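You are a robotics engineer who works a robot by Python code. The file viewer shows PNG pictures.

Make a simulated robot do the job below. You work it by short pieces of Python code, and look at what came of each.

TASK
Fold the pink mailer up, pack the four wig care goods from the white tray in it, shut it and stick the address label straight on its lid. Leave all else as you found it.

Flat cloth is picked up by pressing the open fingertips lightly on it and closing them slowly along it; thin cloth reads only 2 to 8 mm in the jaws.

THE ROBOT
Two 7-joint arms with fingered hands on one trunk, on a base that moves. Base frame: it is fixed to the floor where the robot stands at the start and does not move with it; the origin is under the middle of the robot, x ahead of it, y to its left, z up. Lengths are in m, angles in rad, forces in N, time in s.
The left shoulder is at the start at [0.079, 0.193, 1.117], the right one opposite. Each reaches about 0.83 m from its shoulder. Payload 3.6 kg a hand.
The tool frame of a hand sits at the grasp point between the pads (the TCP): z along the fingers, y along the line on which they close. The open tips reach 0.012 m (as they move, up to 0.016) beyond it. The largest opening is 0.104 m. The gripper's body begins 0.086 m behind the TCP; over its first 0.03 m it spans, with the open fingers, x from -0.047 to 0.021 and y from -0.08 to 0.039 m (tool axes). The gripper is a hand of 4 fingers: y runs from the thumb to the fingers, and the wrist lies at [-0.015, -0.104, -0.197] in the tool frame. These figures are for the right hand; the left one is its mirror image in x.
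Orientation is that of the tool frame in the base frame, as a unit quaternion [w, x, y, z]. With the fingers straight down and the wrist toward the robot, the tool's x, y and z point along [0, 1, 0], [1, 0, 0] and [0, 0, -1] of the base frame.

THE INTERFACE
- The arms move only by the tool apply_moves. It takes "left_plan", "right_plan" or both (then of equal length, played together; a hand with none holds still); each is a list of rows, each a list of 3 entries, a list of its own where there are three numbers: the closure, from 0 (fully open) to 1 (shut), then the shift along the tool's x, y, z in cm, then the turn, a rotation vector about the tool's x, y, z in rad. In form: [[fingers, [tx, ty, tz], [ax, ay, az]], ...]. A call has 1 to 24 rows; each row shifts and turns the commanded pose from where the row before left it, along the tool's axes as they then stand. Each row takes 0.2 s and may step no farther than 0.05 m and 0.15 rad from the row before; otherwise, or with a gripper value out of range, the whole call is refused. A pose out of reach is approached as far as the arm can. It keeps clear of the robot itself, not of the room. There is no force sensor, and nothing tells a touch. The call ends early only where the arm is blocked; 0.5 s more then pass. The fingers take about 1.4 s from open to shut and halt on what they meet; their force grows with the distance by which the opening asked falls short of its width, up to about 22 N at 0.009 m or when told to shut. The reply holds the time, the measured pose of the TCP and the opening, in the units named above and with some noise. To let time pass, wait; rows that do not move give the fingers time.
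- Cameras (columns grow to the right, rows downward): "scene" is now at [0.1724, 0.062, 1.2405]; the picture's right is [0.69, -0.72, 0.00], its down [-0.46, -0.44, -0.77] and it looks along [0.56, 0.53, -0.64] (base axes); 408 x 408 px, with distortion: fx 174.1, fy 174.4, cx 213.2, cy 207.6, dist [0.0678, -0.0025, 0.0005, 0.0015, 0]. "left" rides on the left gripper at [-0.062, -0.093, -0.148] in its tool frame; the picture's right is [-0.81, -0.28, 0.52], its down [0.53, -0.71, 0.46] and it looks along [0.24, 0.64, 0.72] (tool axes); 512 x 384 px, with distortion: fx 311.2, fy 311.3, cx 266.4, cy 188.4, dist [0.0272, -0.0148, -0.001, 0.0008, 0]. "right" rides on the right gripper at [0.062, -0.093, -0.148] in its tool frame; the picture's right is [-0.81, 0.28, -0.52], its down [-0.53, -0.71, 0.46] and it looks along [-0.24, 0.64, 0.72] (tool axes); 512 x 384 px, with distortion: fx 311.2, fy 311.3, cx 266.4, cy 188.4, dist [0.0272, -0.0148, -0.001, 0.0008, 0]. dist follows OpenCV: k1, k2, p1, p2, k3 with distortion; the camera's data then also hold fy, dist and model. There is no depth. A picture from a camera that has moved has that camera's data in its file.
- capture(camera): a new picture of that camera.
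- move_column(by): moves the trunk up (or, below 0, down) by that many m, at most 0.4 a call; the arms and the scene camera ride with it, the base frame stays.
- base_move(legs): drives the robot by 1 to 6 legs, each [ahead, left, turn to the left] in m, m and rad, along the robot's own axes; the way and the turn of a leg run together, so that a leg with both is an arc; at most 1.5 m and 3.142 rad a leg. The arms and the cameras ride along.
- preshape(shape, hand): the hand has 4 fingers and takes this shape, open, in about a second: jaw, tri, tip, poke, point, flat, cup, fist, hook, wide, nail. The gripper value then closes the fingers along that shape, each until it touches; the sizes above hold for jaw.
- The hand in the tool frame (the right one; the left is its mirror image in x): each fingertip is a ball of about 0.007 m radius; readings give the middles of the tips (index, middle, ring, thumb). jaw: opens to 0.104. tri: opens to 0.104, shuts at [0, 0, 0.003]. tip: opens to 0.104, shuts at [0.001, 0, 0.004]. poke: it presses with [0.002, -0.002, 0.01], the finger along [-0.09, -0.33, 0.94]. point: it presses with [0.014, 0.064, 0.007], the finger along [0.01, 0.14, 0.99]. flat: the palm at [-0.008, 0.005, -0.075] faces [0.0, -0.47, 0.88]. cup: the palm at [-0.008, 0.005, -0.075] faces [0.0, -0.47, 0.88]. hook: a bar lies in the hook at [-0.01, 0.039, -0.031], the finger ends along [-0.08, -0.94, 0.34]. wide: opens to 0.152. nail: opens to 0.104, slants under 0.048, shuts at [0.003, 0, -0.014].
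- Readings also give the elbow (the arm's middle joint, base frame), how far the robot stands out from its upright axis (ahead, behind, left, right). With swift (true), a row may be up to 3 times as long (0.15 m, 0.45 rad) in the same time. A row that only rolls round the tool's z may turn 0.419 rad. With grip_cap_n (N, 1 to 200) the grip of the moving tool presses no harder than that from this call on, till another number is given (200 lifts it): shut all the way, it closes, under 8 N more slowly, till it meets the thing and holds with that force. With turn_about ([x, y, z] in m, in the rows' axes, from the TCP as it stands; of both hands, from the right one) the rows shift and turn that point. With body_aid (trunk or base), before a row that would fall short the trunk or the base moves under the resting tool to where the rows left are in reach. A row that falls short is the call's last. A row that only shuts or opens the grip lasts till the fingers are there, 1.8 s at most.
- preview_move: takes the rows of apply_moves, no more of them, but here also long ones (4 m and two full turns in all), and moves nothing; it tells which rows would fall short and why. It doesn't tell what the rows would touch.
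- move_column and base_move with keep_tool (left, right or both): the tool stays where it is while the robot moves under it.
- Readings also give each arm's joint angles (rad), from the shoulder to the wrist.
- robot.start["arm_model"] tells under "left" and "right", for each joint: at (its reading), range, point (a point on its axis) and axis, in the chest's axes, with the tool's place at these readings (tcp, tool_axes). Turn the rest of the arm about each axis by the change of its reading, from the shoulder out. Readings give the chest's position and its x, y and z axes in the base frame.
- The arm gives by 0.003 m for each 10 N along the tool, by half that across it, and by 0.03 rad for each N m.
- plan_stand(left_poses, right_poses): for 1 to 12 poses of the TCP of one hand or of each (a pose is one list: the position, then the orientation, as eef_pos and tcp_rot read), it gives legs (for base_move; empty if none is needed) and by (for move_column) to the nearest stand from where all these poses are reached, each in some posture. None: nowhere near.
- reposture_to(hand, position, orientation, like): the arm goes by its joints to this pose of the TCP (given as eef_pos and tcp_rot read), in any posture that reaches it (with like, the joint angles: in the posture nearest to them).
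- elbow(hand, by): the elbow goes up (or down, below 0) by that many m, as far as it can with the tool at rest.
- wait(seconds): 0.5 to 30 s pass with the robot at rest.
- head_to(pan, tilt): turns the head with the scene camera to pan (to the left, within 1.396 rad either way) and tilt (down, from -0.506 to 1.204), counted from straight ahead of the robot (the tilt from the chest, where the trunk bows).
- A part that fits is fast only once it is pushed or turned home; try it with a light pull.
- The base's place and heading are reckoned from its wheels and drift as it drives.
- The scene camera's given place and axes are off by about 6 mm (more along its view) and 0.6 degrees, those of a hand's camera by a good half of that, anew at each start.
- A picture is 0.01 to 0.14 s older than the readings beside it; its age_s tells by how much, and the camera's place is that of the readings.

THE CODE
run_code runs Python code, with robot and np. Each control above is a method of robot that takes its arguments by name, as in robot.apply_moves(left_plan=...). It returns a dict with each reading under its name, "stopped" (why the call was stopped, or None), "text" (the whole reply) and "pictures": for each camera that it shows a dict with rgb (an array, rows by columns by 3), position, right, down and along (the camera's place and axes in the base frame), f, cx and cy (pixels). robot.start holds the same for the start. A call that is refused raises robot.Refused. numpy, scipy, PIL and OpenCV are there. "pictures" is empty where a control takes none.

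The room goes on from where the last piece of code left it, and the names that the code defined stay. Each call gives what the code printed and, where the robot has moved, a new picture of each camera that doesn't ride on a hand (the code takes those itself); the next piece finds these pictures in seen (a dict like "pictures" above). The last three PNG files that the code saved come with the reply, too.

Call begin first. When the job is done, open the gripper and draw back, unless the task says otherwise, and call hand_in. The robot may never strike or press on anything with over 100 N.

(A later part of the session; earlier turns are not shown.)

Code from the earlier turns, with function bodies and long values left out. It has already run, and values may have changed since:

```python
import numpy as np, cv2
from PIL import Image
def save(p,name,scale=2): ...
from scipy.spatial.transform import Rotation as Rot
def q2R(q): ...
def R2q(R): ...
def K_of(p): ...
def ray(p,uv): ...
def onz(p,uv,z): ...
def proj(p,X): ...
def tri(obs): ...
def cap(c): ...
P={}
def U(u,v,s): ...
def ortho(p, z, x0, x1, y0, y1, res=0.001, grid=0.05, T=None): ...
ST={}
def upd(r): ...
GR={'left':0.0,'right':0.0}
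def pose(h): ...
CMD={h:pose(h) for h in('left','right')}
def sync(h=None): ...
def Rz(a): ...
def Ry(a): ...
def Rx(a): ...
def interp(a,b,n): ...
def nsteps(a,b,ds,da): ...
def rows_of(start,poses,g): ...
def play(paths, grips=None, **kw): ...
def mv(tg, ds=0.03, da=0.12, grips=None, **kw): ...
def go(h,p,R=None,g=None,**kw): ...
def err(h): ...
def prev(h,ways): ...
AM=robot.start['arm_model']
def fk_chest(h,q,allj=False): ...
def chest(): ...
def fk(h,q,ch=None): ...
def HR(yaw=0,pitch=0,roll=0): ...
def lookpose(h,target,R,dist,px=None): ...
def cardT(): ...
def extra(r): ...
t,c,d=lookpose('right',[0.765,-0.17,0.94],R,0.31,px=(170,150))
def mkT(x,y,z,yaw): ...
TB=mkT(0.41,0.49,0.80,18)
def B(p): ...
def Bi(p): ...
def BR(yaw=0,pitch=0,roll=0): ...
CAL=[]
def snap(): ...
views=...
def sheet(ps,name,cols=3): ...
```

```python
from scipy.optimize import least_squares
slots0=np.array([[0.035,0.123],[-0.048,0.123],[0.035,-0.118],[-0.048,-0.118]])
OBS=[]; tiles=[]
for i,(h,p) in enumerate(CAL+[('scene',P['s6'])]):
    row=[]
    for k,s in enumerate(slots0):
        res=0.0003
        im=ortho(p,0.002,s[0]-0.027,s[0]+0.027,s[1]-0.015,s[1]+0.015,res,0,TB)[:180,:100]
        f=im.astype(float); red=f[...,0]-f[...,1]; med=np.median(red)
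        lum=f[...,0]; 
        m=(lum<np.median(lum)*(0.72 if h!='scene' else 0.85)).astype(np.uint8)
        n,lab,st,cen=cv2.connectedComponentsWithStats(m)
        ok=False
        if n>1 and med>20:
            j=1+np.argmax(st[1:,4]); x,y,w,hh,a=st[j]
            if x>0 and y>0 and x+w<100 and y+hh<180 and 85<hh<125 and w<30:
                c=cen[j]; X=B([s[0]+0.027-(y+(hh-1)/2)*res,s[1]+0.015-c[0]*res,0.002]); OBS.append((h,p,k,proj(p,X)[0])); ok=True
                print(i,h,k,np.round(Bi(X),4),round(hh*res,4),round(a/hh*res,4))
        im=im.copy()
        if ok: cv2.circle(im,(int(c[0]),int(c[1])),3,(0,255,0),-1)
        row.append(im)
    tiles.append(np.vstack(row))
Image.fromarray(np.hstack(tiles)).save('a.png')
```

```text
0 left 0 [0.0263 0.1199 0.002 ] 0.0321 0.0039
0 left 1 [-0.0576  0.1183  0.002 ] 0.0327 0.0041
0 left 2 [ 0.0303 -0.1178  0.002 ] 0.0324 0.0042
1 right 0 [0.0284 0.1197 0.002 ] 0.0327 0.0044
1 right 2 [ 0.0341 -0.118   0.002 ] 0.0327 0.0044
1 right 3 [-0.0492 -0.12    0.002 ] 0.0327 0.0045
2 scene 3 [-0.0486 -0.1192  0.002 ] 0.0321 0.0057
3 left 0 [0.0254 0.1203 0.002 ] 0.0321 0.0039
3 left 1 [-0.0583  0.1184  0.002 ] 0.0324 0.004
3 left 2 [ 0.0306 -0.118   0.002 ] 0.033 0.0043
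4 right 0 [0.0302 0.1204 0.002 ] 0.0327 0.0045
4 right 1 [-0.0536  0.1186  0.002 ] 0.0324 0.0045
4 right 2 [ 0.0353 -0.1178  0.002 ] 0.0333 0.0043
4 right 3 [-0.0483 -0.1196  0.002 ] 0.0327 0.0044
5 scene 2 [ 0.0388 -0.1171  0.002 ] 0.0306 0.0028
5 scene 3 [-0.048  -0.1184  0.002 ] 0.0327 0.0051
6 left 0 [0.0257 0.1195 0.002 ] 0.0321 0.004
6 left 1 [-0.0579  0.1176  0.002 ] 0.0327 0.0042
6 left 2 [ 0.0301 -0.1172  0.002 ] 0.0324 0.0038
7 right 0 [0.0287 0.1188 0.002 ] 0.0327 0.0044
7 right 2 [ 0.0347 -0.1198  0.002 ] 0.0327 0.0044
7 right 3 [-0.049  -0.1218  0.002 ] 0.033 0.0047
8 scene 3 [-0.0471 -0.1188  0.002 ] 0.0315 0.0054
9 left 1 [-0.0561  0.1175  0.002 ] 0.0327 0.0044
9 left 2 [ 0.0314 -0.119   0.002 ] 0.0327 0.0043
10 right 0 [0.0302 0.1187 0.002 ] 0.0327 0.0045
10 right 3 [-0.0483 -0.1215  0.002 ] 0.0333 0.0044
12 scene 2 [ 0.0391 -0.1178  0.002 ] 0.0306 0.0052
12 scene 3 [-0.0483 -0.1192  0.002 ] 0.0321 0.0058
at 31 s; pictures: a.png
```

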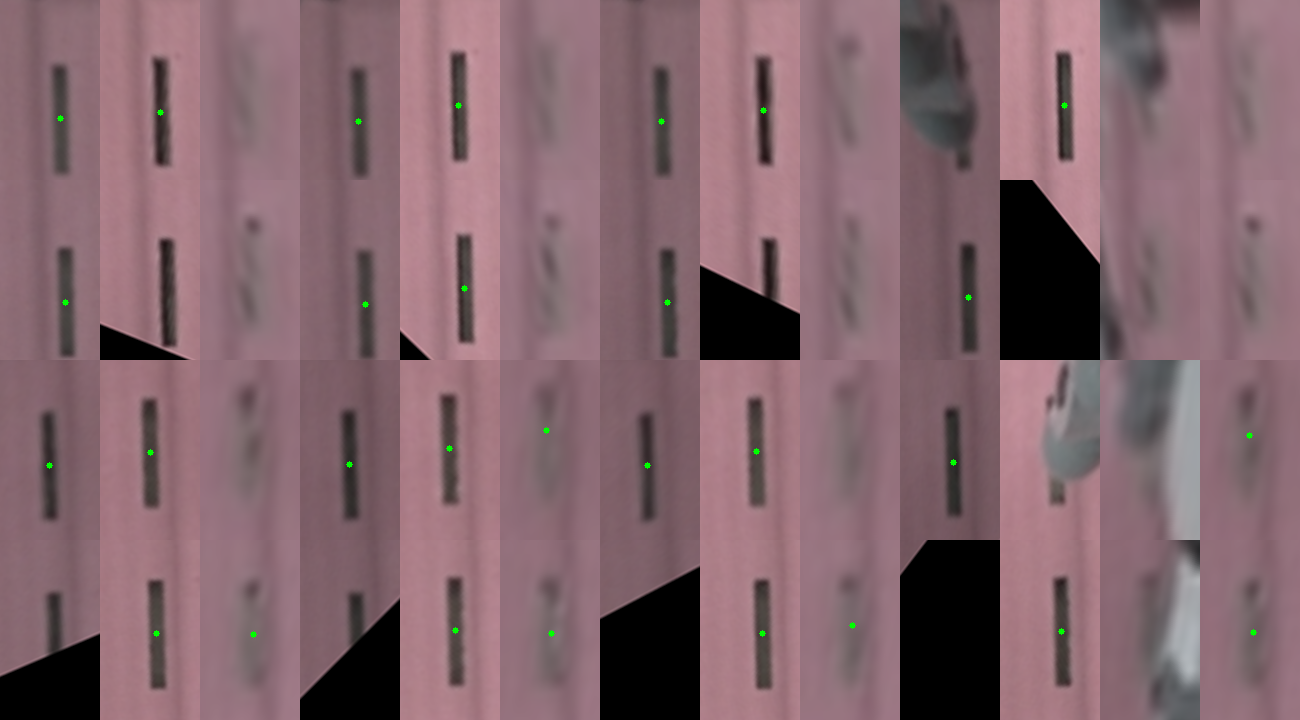

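```python
CORR={h:np.zeros(6) for h in('left','right','scene')}
def corr(p,c):
    Rc=np.stack([p['right'],p['down'],p['along']],1); R2=Rc@cv2.Rodrigues(np.array(c[3:],float))[0]
    q=dict(p); q['position']=p['position']+Rc@c[:3]; q['right'],q['down'],q['along']=R2.T; return q
def slotsX(x):
    T=mkT(x[0],x[1],x[2],x[3]); a,b=x[4],x[5]
    return np.array([[a,b,0],[-a,b,0],[a,-b,0],[-a,-b,0]])@T[:3,:3].T+T[:3,3]
def res(x):
    X=slotsX(x); C={'left':x[6:12],'right':x[12:18],'scene':x[18:24]}; r=[]
    for h,p,k,uv in OBS: r+=list((proj(corr(p,C[h]),X[k])[0]-uv)/(0.8 if h!='scene' else 0.7))
    for h in C:
        s=1 if h=='scene' else 0.55
        r+=list(C[h][:3]/(0.004*s))+list(C[h][3:]/(0.007*s))
    return np.array(r)
x0=np.r_[0.40,0.487,0.802,19,0.042,0.119,np.zeros(18)]
sol=least_squares(res,x0,x_scale=np.r_[1,1,1,50,1,1,np.ones(18)]); x=sol.x
print(np.round(x[:6],4)); print(np.round(x[6:].reshape(3,6)*1000,1)); print(np.round(sol.fun,1))
print(np.sqrt(np.diag(np.linalg.inv(sol.jac.T@sol.jac)))[:6])
CORR={'left':x[6:12],'right':x[12:18],'scene':x[18:24]}
def cap(c): return corr(robot.capture(camera=c)['pictures'][c],CORR[c])
TB=mkT(x[0],x[1],x[2],x[3]); 
a=ortho(corr(CAL[4][1],CORR['right']),0,-0.2,0.42,-0.32,0.32,0.0005,0.05,TB); Image.fromarray(a).save('a.png')
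a=ortho(corr(P['s6'],CORR['scene']),0,-0.2,0.42,-0.32,0.32,0.0005,0.05,TB); Image.fromarray(a).save('b.png')
```

```text
[ 0.3997  0.4857  0.8015 19.2017  0.0418  0.1194]
[[-0.5  0.2  0.8  4.3 -1.2 -1.2]
 [-1.4  0.8 -1.1 -2.   2.   0. ]
 [ 1.4  1.2  0.5 -3.3  2.1  0.1]]
[ 0.   0.2 -0.3 -0.3 -0.8 -0.   0.9 -0.6  0.7  0.1  0.6  0.2 -0.2 -0.5
  0.3 -1.   0.  -1.1  0.5 -0.7  0.3  1.1  0.5  1.1  0.3  1.1  0.5  1.1
  0.2  0.6  0.3 -0.2 -0.4  0.4 -0.9  0.3 -0.4 -0.  -0.  -1.3 -0.8 -1.
 -0.8 -1.4  0.1  0.1  1.2  1.2  0.6  0.5 -1.2 -0.2 -0.6  0.3 -0.1  0.7
 -0.1 -0.4 -0.2  0.1  0.4  1.1 -0.3 -0.3 -0.6  0.3 -0.5 -0.5  0.5  0.
  0.3  0.3  0.1 -0.5  0.3  0. ]
[0.00075468 0.00081803 0.00128956 0.17051674 0.00027689 0.00058328]
at 31 s; pictures: a.png, b.png
```

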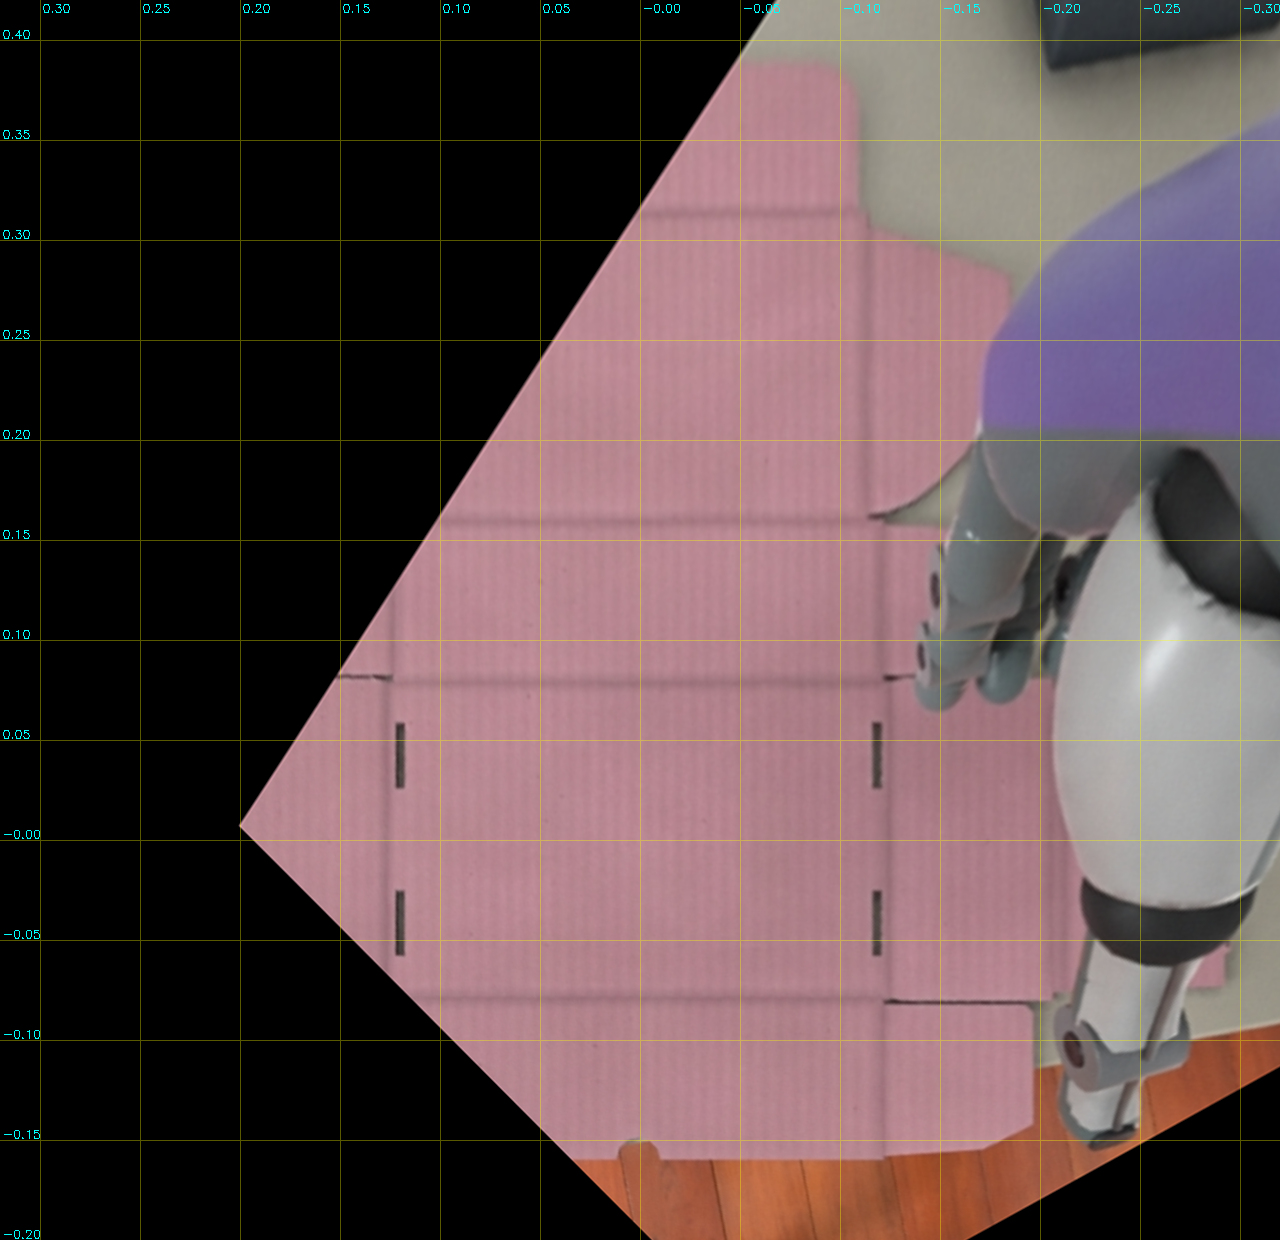

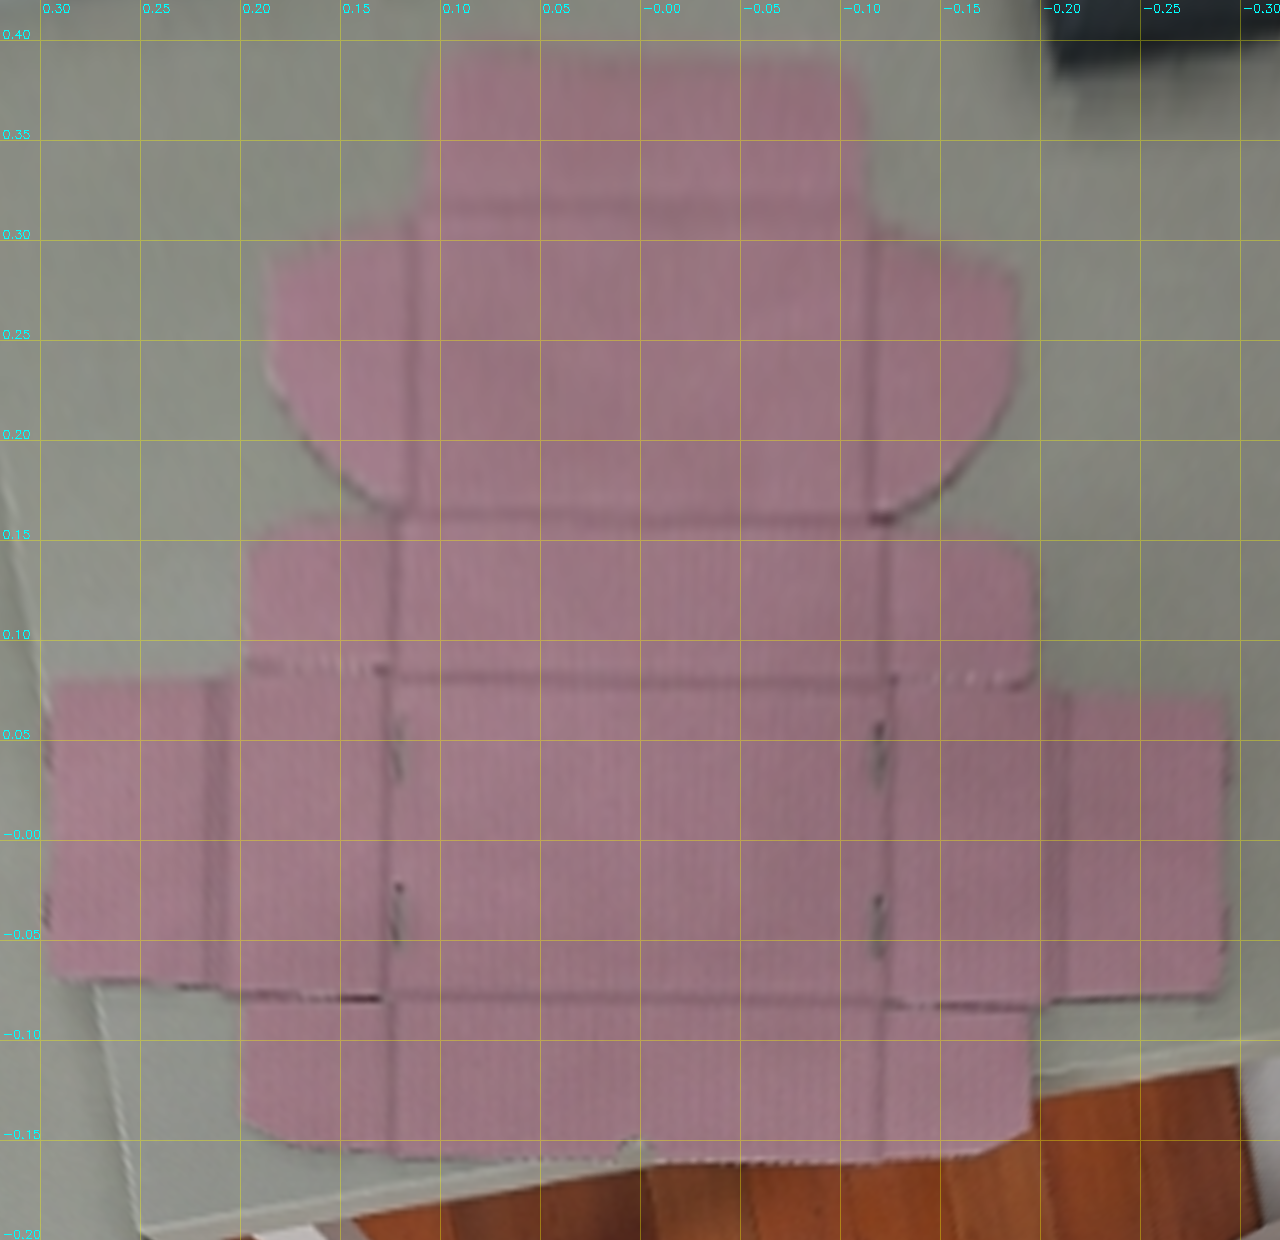

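```python
LIM=np.array(AM['left']['range'])
def ik(h,p,R,q0,ch=None,iters=60,null=0.0):
    ch=ch or chest(); q=np.array(q0,float); mid=LIM.mean(1); hw=(LIM[:,1]-LIM[:,0])/2
    for it in range(iters):
        pt,Rt,pts,axs=fk(h,q,ch)
        e=np.r_[p-pt,0.3*cv2.Rodrigues(R@Rt.T)[0].ravel()]
        J=np.vstack([np.cross(axs,pt-pts).T,0.3*axs.T])
        Ji=J.T@np.linalg.inv(J@J.T+1e-4*np.eye(6))
        dq=Ji@e
        if null and it<iters-8:
            z=(q-mid)/hw; dq+=-(np.eye(7)-np.linalg.pinv(J)@J)@(null*z**7/hw)
        m=np.abs(dq).max()
        if m>0.4: dq*=0.4/m
        q=np.clip(q+dq,LIM[:,0]+0.01,LIM[:,1]-0.01)
        if m<2e-4: break
    pt,Rt,pts,_=fk(h,q,ch)
    return q,np.linalg.norm(p-pt)+0.3*Rot.from_matrix(R@Rt.T).magnitude(),pts
def margin(q): return np.minimum(q-LIM[:,0],LIM[:,1]-q).min()
rng=np.random.default_rng(0)
def iks(h,p,R,n=30,ch=None):
    out=[]
    for i in range(n):
        q,e,pts=ik(h,p,R,rng.uniform(LIM[:,0]*0.8,LIM[:,1]*0.8),ch,80,null=1.0)
        if e<0.002 and not any(np.abs(q-o[0]).max()<0.4 for o in out): out.append((q,margin(q),pts))
    return sorted(out,key=lambda o:-o[1])
for h,s in(('left',1),('right',-1)):
  for yaw,pit in((0,0),(45,0),(90,0),(0,45),(60,45)):
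    print(h,yaw,pit)
    for q,m,pts in iks(h,B([-0.02,0.1*s,0.05]),BR(-yaw*s,pit),16)[:4]: print('   ',np.round(q,2),round(m,2),np.round(Bi(pts[3]),2))
```

```text
left 0 0
    [ 2.08  0.72 -1.74  2.06 -2.35  1.3  -1.66] 0.45 [-0.22  0.38  0.3 ]
    [ 1.81  0.72 -1.43  2.06  0.71 -1.45  1.32] 0.45 [-0.23  0.38  0.24]
    [-0.84  2.48  1.14  2.06  0.85 -1.16  1.62] 0.09 [-0.21  0.37  0.35]
left 45 0
    [ 1.48  0.76 -0.95  1.93  1.07 -1.21  0.17] 0.59 [-0.27  0.4   0.18]
    [ 1.85  0.86 -1.44  1.93  1.19 -0.94  0.32] 0.59 [-0.25  0.42  0.26]
    [ 2.15  0.85 -1.82  1.93 -1.88  0.74 -2.73] 0.27 [-0.24  0.42  0.31]
    [-0.75  2.36  1.01  1.93  1.3  -0.56  0.5 ] 0.2 [-0.24  0.4   0.36]
left 90 0
    [ 1.8   0.72 -1.29  1.56  1.81 -1.18 -0.88] 0.83 [-0.23  0.39  0.24]
    [ 1.78  0.72 -1.26  1.56 -1.35  1.2   2.27] 0.73 [-0.23  0.39  0.24]
    [-0.83  2.46  1.08  1.56 -0.79  0.81  2.02] 0.1 [-0.21  0.38  0.35]
left 0 45
    [ 0.53  0.29 -0.52  2.23 -0.63 -0.88  0.78] 0.28 [-0.45  0.27  0.01]
    [ 0.99  0.69 -1.08  2.23 -0.65 -1.25  1.33] 0.28 [-0.35  0.38  0.09]
    [ 0.83  0.61 -0.9   2.23  2.48  1.15 -1.94] 0.28 [-0.38  0.36  0.06]
    [-1.13  2.53  0.9   2.23 -0.35 -1.69  2.09] 0.02 [-0.21  0.36  0.26]
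left 60 45
    [ 1.27  1.03 -1.11  1.81 -0.34  0.34  1.38] 0.7 [-0.34  0.45  0.18]
    [ 1.53  1.07 -1.45  1.81  0.18  0.33  0.95] 0.7 [-0.33  0.46  0.22]
    [ 0.78  0.63 -0.29  1.81  1.79 -0.78 -1.07] 0.7 [-0.39  0.38  0.07]
    [ 1.82  1.06 -1.84  1.81 -2.48 -0.39 -2.59] 0.38 [-0.31  0.46  0.25]
right 0 0
    [ 2.06  0.79 -1.73  2.09 -2.36  1.31 -1.67] 0.42 [-0.22 -0.38  0.29]
    [ 1.87  0.79 -1.5   2.09  0.73 -1.41  1.37] 0.42 [-0.23 -0.39  0.25]
    [ 1.5   0.71 -1.05  2.09  0.59 -1.6   1.13] 0.4 [-0.24 -0.37  0.18]
    [-0.8   2.42  1.08  2.09  0.84 -1.14  1.64] 0.14 [-0.21 -0.37  0.35]
right 45 0
    [ 1.41  0.8  -0.87  1.96  1.07 -1.23  0.16] 0.56 [-0.27 -0.39  0.17]
    [ 1.75  0.92 -1.32  1.96  1.17 -0.98  0.29] 0.56 [-0.26 -0.42  0.24]
    [-0.7   2.31  0.95  1.96  1.3  -0.53  0.51] 0.26 [-0.24 -0.4   0.37]
    [ 1.06  0.29 -0.22  1.96 -2.43  1.73  2.9 ] 0.1 [-0.29 -0.27  0.06]
right 90 0
    [ 1.98  0.81 -1.57  1.59 -1.17  1.03  2.21] 0.79 [-0.22 -0.39  0.28]
    [ 1.66  0.76 -1.09  1.59  1.71 -1.28 -0.86] 0.73 [-0.23 -0.38  0.21]
    [-0.87  2.38  1.14  1.59  2.27 -0.84 -1.08] 0.19 [-0.22 -0.38  0.34]
    [-0.78  2.41  1.01  1.59 -0.75  0.79  1.99] 0.16 [-0.21 -0.37  0.36]
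right 0 45
    [ 0.47  0.27 -0.44  2.26 -0.6  -0.84  0.73] 0.26 [-0.46 -0.26  0.01]
    [ 0.8   0.66 -0.87  2.26  2.47  1.16 -1.92] 0.26 [-0.38 -0.36  0.06]
    [-1.1   2.49  0.86  2.26 -0.36 -1.7   2.12] 0.05 [-0.2  -0.36  0.27]
right 60 45
    [ 0.7   0.54 -0.1   1.83 -1.44  0.91  2.09] 0.69 [-0.39 -0.34  0.05]
    [ 1.    1.01 -0.76  1.83 -0.7   0.42  1.67] 0.69 [-0.36 -0.44  0.16]
    [ 1.57  1.14 -1.52  1.83  0.33  0.36  0.81] 0.69 [-0.32 -0.46  0.23]
    [ 0.69  0.47 -0.04  1.83  1.64 -0.99 -1.04] 0.69 [-0.39 -0.33  0.04]
at 31 s; pictures: none, as the robot has not moved
```

```python
print(mv({'left':[(B([-0.10,0.20,0.20]),BR(-30,0))],'right':[(B([-0.10,-0.20,0.20]),BR(30,0))]}))
def repo(h,p,R,like):
    r=upd(robot.reposture_to(hand=h,position=[float(v) for v in p],orientation=[float(v) for v in R2q(R)],like=[float(v) for v in like]))
    CMD[h]=(np.array(p,float),R); print(h,r['stopped'],extra(r),ST[h+'_joint angles'],err(h))
    if np.abs(err(h)[0]).max()>8: sync(h)
QN=[1.7,0.85,-1.3,2.0,1.0,-1.25,0.5]
for h,s in(('left',1),('right',-1)):
    q,e,pts=ik(h,B([-0.06,0.18*s,0.18]),BR(-35*s,0),QN); print(np.round(q,2),e,Bi(pts[3]))
    try: repo(h,B([-0.06,0.18*s,0.18]),BR(-35*s,0),q)
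    except robot.Refused as ex: print('refused',ex)
```

```text
True
[ 1.89  1.1  -1.07  2.13  1.4  -1.27  0.38] 4.144058614197409e-08 [-0.31075784  0.46616078  0.28886949]
left None [] [1.812, 1.087, -0.997, 2.129, 1.374, -1.295, 0.37] (array([ 0.4, -0.5,  0. ]), array([ 0.1, -0.1, -0.1]))
[ 1.87  1.17 -1.06  2.15  1.41 -1.25  0.37] 7.061535385429534e-08 [-0.31567178 -0.46482485  0.29537138]
right None [] [1.829, 1.162, -0.991, 2.154, 1.407, -1.285, 0.374] (array([-1.3, -1.2, -0.4]), array([-0. , -0.1, -0.1]))
at 41 s; pictures: scene
```

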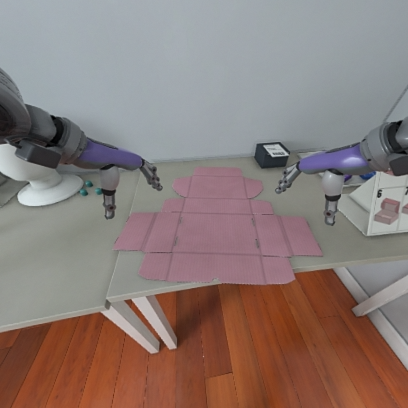

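```python
def shape(h,s):
    r=upd(robot.preshape(shape=s,hand=h)); GR[h]=0.0
    if r['stopped'] or extra(r): print(r['stopped'],extra(r))
def grip(h,g,n=1,**kw):
    return play({h:[CMD[h]]*n},{h:g},**kw)
print(Bi(cap('scene')['position']))
for roll in(-35,35): print(roll, np.round(TB[:3,:3].T@BR(90,0,roll),2))
Rv=BR(90,0,-30)
s=prev('right',[(B([-0.08,0.03,0.24]),Rv)]); print(s)
```

```text
[-0.35041175  0.00427863  0.42919599]
-35 [[-0.82  0.    0.57]
 [ 0.    1.   -0.  ]
 [-0.57  0.   -0.82]]
35 [[-0.82  0.   -0.57]
 [ 0.    1.    0.  ]
 [ 0.57  0.   -0.82]]
every row is in reach
right fingertips at the last pose, as now bent (base frame): [[0.292, 0.541, 1.036], [0.306, 0.547, 1.044], [0.317, 0.552, 1.055], [0.335, 0.432, 1.04]]
at 41 s; pictures: scene
```

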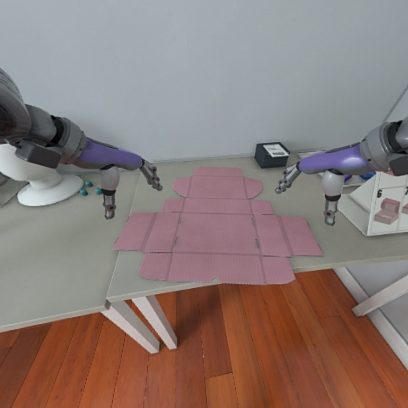

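```python
Rv=BR(90,0,10); pv=B([-0.10,0.04,0.30])
s=prev('right',[(B([-0.08,-0.05,0.26]),BR(70,0,0)),(pv,Rv)]); print(s)
if s.startswith('every'):
    go('left',B([-0.06,0.30,0.18]),BR(-35,0))
    print(mv({'right':[(B([-0.08,-0.05,0.26]),BR(70,0,0)),(pv,Rv)]}))
    upd(robot.head_to(pan=0.0,tilt=0.4))
    def handview(h='right'):
        p=cap('scene'); t,R=pose(h); T=np.eye(4); T[:3,0]=-R[:,2];T[:3,1]=R[:,1];T[:3,2]=R[:,0];T[:3,3]=t
        im=ortho(p,0.005,-0.03,0.20,-0.13,0.12,0.0005,0.02,T)
        return im
    ims=[];SH={}
    for sh,g in(('jaw',0),('jaw',1),('tip',1),('poke',0),('point',0),('nail',0.6),('nail',1),('flat',0),('hook',0)):
        if ST['right_shape']!=sh: shape('right',sh)
        if g: grip('right',g)
        upd(robot.wait(seconds=0.5))
        print(sh,g,ST['right_width'],ST['right_fingertips']); SH[(sh,g)]=cap('right')
        im=handview(); cv2.putText(im,sh+str(g),(200,440),0,1,(255,0,0),2); ims.append(im[:460,:500])
    Image.fromarray(np.vstack([np.hstack(ims[i:i+3]) for i in(0,3,6)])).save('a.png')
    sheet(list(SH.values()),'b.png')
```

```text
every row is in reach
right fingertips at the last pose, as now bent (base frame): [[0.267, 0.543, 1.1], [0.282, 0.55, 1.096], [0.298, 0.556, 1.097], [0.311, 0.435, 1.1]]
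True
jaw 0 0.1037 [[0.0054, 0.0578, 0.0028], [-0.0115, 0.0592, 0.0038], [-0.0283, 0.06, -0.0004], [0.0, -0.059, 0.0015]]
jaw 1 0.0 [[0.0079, 0.0017, 0.0042], [-0.0119, 0.0001, 0.0018], [-0.0269, 0.0034, 0.0002], [-0.0013, -0.0012, 0.0008]]
tip 1 0.0 [[0.0021, 0.0012, 0.0034], [-0.0085, -0.0041, -0.053], [-0.0259, -0.007, -0.0609], [-0.0027, -0.0061, 0.002]]
poke 0 0.0 [[0.0022, 0.001, 0.0036], [-0.0091, -0.0046, -0.0474], [-0.0251, -0.0073, -0.0556], [0.0063, -0.0026, -0.0408]]
point 0 0.0961 [[0.0138, 0.0631, 0.0004], [-0.0102, -0.0065, -0.0569], [-0.0246, -0.0089, -0.0625], [0.0176, 0.0306, -0.0269]]
nail 0.6 0.0423 [[0.0012, 0.0278, -0.0143], [-0.0083, -0.0042, -0.047], [-0.0246, -0.0074, -0.0547], [0.0013, -0.0294, -0.0144]]
nail 1 0.0001 [[0.0056, 0.0028, -0.0148], [-0.0088, -0.0034, -0.0517], [-0.0246, -0.0067, -0.0601], [0.0024, -0.0063, -0.0154]]
flat 0 0.0 [[0.0107, 0.0961, -0.0248], [-0.0103, 0.1055, -0.0188], [-0.0336, 0.0961, -0.0238], [0.0403, 0.0558, -0.0469]]
hook 0 0.0396 [[0.0081, 0.0349, -0.0168], [-0.0097, 0.0369, -0.0108], [-0.0279, 0.0302, -0.0163], [0.0486, 0.0485, -0.0423]]
at 70 s; pictures: scene, a.png, b.png
```

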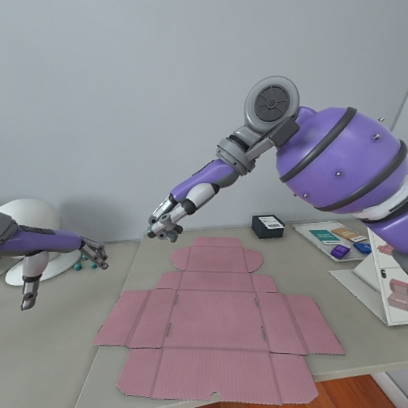

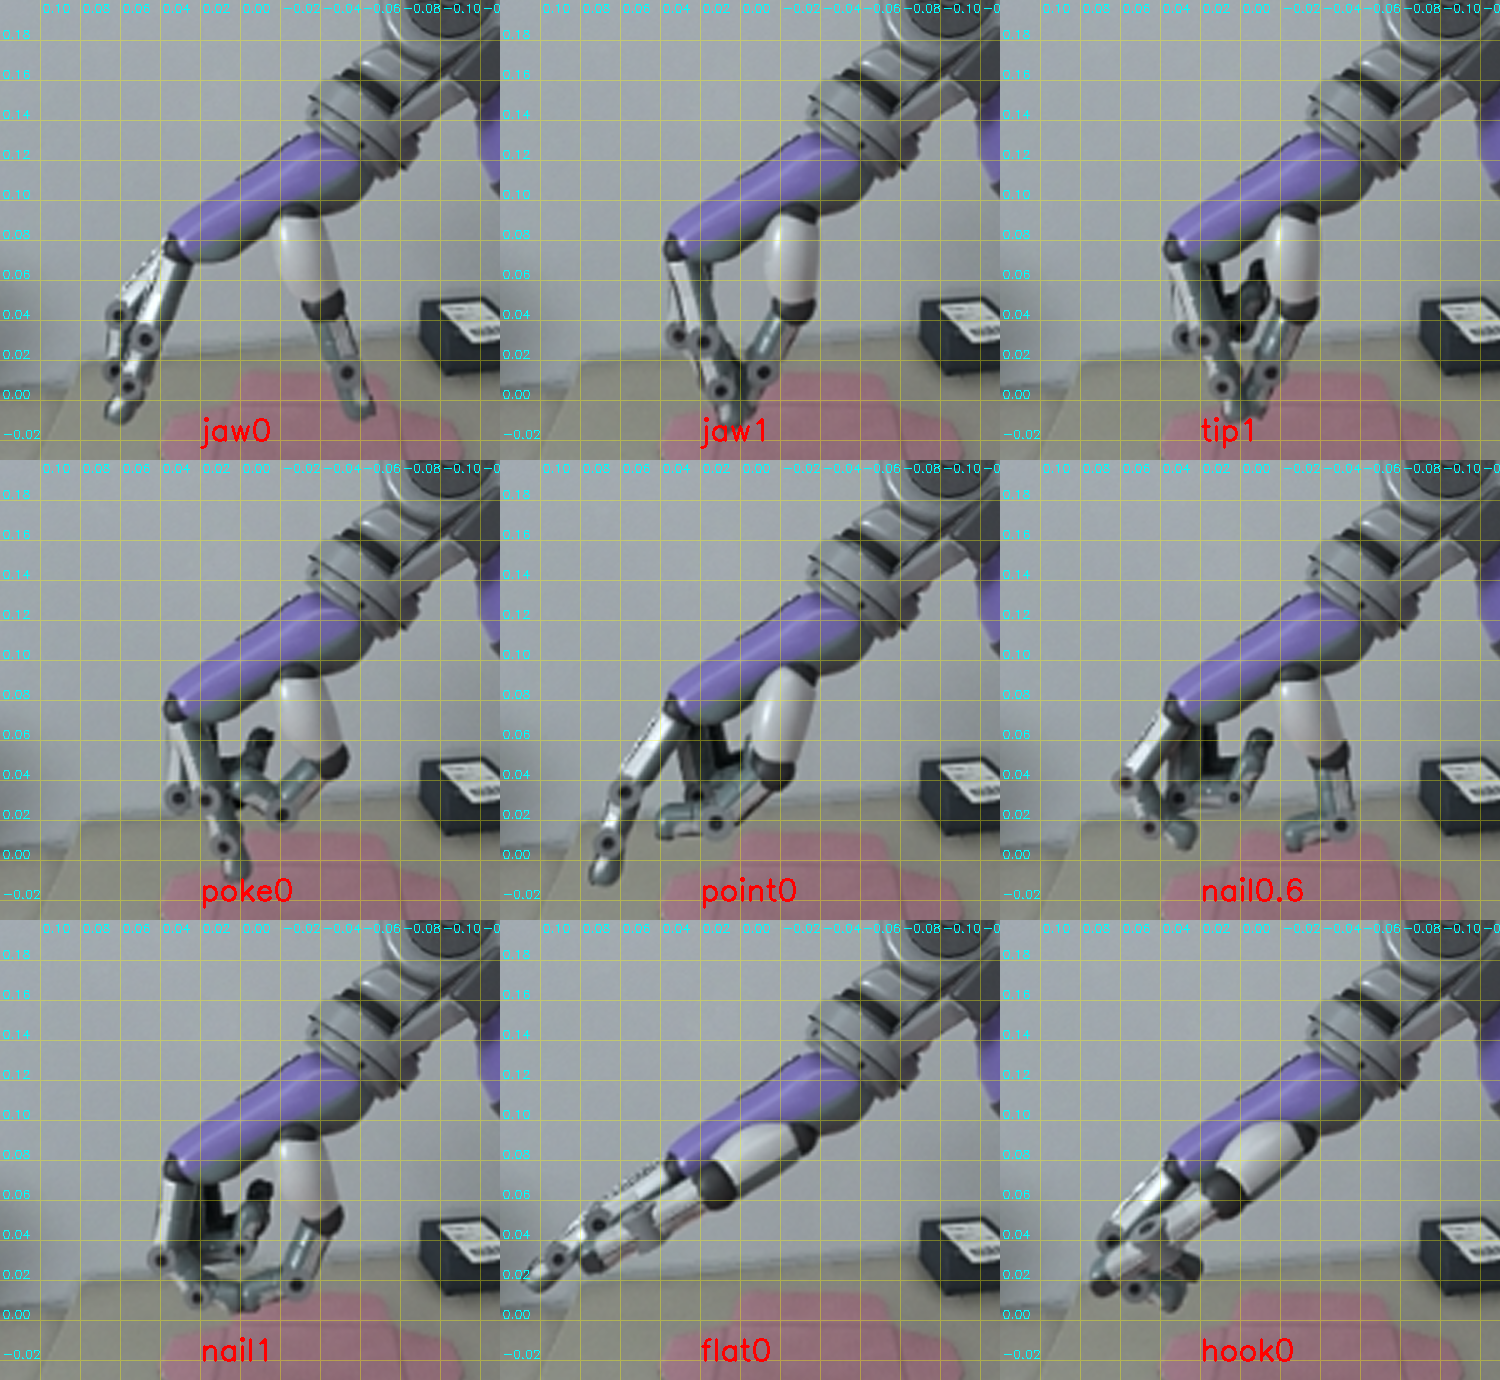

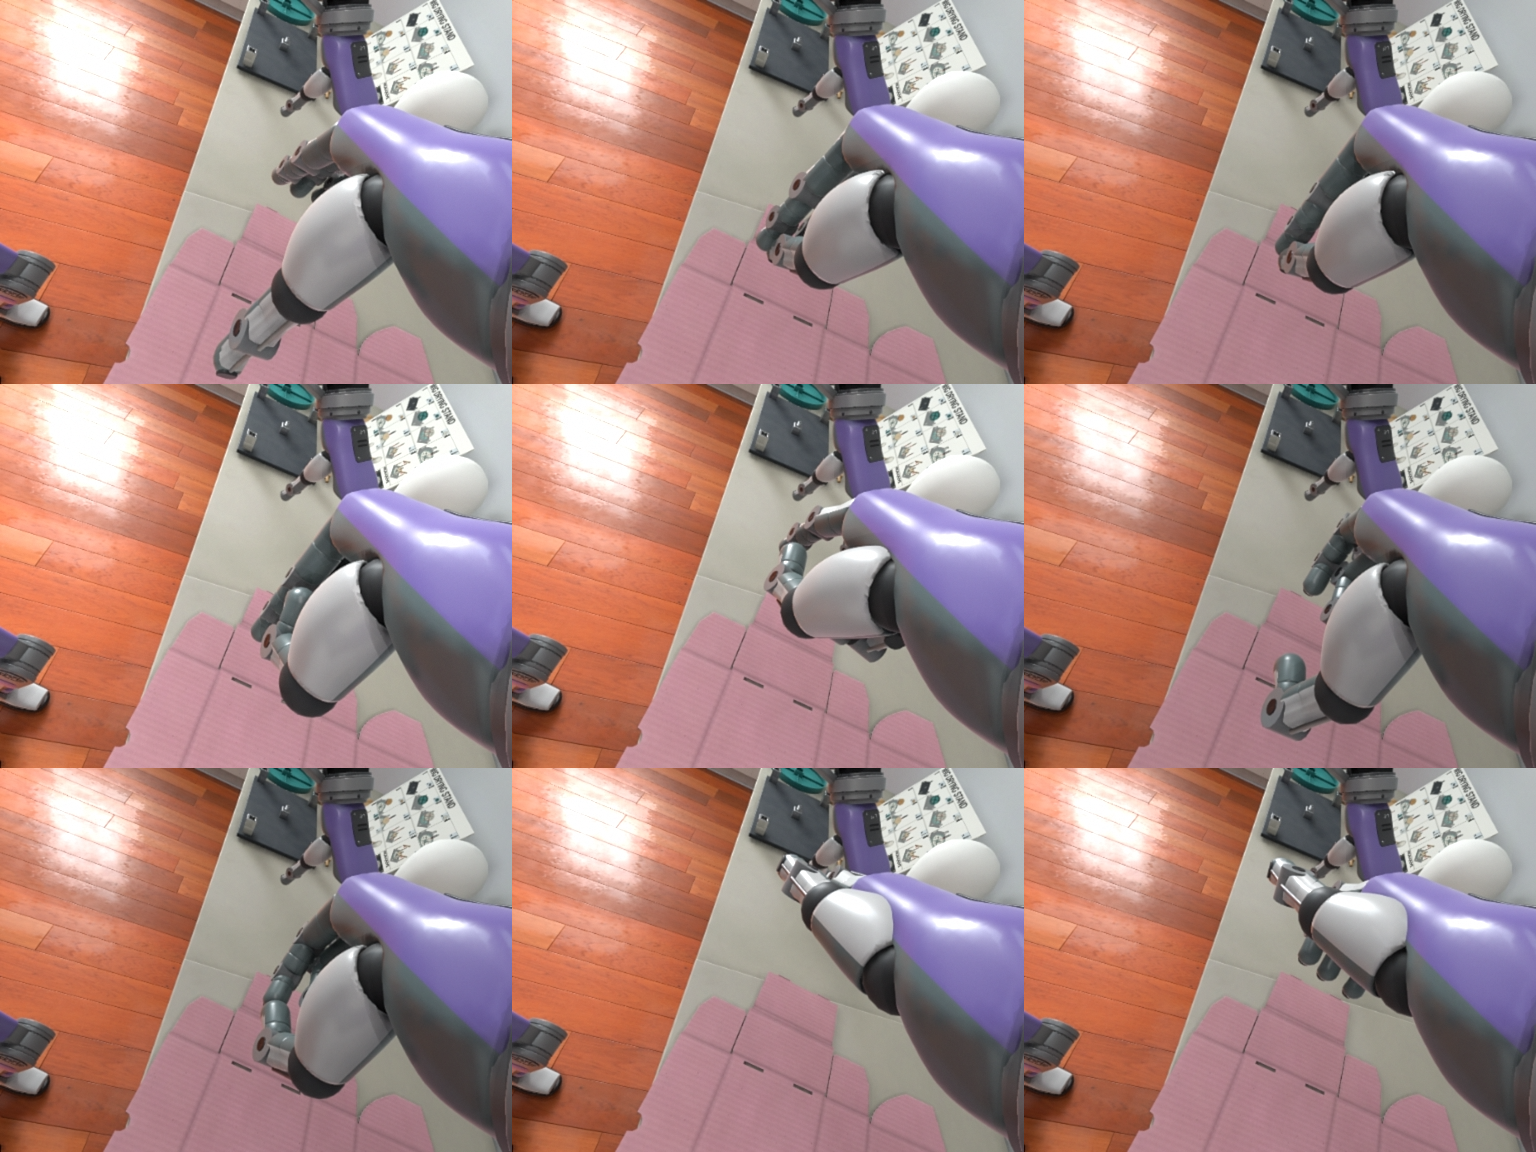

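```python
shape('right','jaw')
print(mv({'right':[(B([-0.08,-0.08,0.26]),BR(60,0,0)),(B([-0.06,-0.18,0.20]),BR(45,0))],'left':[(B([-0.06,0.26,0.20]),BR(-40,0)),(B([-0.06,0.22,0.20]),BR(-45,0))]}))
# ---- model
def mir(P_): return [(x,-y) for x,y in P_]
notch=[(-0.160+0.010*np.sin(a),0.010*np.cos(a)) for a in np.linspace(0,np.pi,7)]
PAN={}
def pan(n,par,pt,ax,poly): PAN[n]=dict(par=par,pt=np.array([*pt,0.]),ax=np.array([*ax,0.]),poly=np.array([(x,y,0.) for x,y in poly]))
pan('base',None,(0,0),(0,0),[(-.079,-.125),(.079,-.125),(.079,.125),(-.079,.125)])
pan('F','base',(-.079,0),(0,1),[(-.079,-.1225),(-.079,.1225),(-.160,.1225)]+notch+[(-.160,-.1225)])
pan('K','base',(.079,0),(0,-1),[(.079,-.1225),(.160,-.1225),(.160,.1225),(.079,.1225)])
pan('lid','K',(.160,0),(0,-1),[(.160,-.1145),(.314,-.1145),(.314,.1145),(.160,.1145)])
pan('tuck','lid',(.314,0),(0,-1),[(.314,-.11),(.368,-.11),(.382,-.104),(.390,-.088),(.390,.088),(.382,.104),(.368,.11),(.314,.11)])
fe=[(-.082,.1225),(-.082,.190),(-.087,.197),(-.142,.197),(-.155,.172),(-.158,.1225)]
du=[(.162,.1145),(.307,.1145),(.283,.186),(.235,.186),(.205,.174),(.180,.154),(.166,.132)]
for s,n in((1,'L'),(-1,'R')):
    f=(lambda q:q) if s>0 else mir
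    pan('fe'+n,'F',(0,.1225*s),(s,0),f(fe))
    pan('ke'+n,'K',(0,.1225*s),(s,0),f([(-x,y) for x,y in fe]))
    pan('du'+n,'lid',(0,.1145*s),(s,0),f(du))
    pan('o'+n,'base',(0,.125*s),(s,0),f([(-.080,.125),(.080,.125),(.080,.206),(-.080,.206)]))
    pan('s'+n,'o'+n,(0,.206*s),(s,0),f([(-.077,.206),(.077,.206),(.077,.213),(-.077,.213)]))
    pan('i'+n,'s'+n,(0,.213*s),(s,0),f([(-.076,.213),(.076,.213),(.075,.292),(-.075,.292)]))
BX=dict(x=TB[0,3],y=TB[1,3],z=TB[2,3],yaw=19.2,pitch=0.,roll=0.,**{n:0. for n in PAN if n not in('base','sL','sR')})
def panT(bx):
    T0=mkT(bx['x'],bx['y'],bx['z'],bx['yaw']); T0[:3,:3]=T0[:3,:3]@Ry(bx['pitch'])@Rx(bx['roll']); Ts={'base':T0}
    for n,d in PAN.items():
        if n=='base': continue
        a=bx['i'+n[1]]/2 if n in('sL','sR','iL','iR') else bx[n]
        R=cv2.Rodrigues(d['ax']*np.radians(a))[0]; T=np.eye(4);T[:3,:3]=R;T[:3,3]=d['pt']-R@d['pt']; Ts[n]=Ts[d['par']]@T
    return Ts
def tf(T,X): return np.array(X,float)@T[:3,:3].T+T[:3,3]
def polys(bx):
    Ts=panT(bx); return {n:tf(Ts[n],PAN[n]['poly']) for n in PAN}
def PP(n,x,y,off=0,bx=None): return tf(panT(bx or BX)[n],[x,y,off])
def setB():
    global TB; TB=mkT(BX['x'],BX['y'],BX['z'],BX['yaw'])
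def overlay(p,bx=None,scale=3,crop=None,col=(0,255,0),pts=None,raw=False):
    im=cv2.resize(p['rgb'],None,fx=scale,fy=scale,interpolation=cv2.INTER_CUBIC); ov=im.copy()
    if not raw:
      for n,X in polys(bx or BX).items():
        Xs=np.vstack([np.linspace(X[i],X[(i+1)%len(X)],6,endpoint=False) for i in range(len(X))])
        D=Xs-p['position']; ok=(D@p['along'])>0.45*np.linalg.norm(D,axis=1)
        uv=(proj(p,Xs)+0.5)*scale-0.5
        for i in range(len(uv)):
            j=(i+1)%len(uv)
            if ok[i] and ok[j]: cv2.line(ov,tuple(int(v) for v in uv[i]*16),tuple(int(v) for v in uv[j]*16),col,1,cv2.LINE_AA,4)
    im=cv2.addWeighted(ov,0.6,im,0.4,0)
    if pts is not None:
        for uv in (proj(p,pts)+0.5)*scale-0.5: cv2.circle(im,tuple(int(v) for v in uv),4,(255,255,0),1)
    if crop: im=im[crop[1]*scale:crop[3]*scale,crop[0]*scale:crop[2]*scale]
    return im
def base_to(u,v,head,**kw):
    x,y,th=ST['robot x, y, heading']; tg=Rz(29)@[u,v,0]; d=Rz(-np.degrees(th))@(tg-[x,y,0]); legs=[[float(d[0]),float(d[1]),0.0]]
    dth=np.radians(head)-th
    if abs(dth)>0.01: legs.append([0.0,0.0,float(dth)])
    r=upd(robot.base_move(legs=legs,**kw)); sync(); print(r['stopped'],extra(r),Rz(-29)@[*ST['robot x, y, heading'][:2],0],np.degrees(ST['robot x, y, heading'][2]))
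base_to(-0.02,0.25,29)
upd(robot.head_to(pan=0.0,tilt=0.7))
P['s']=cap('scene'); Image.fromarray(overlay(P['s'],scale=4,crop=(50,100,360,330))).save('a.png')
```

```text
True
None [] [-0.01604875  0.24785697  0.        ] 29.163551772158904
at 76 s; pictures: scene, a.png
```

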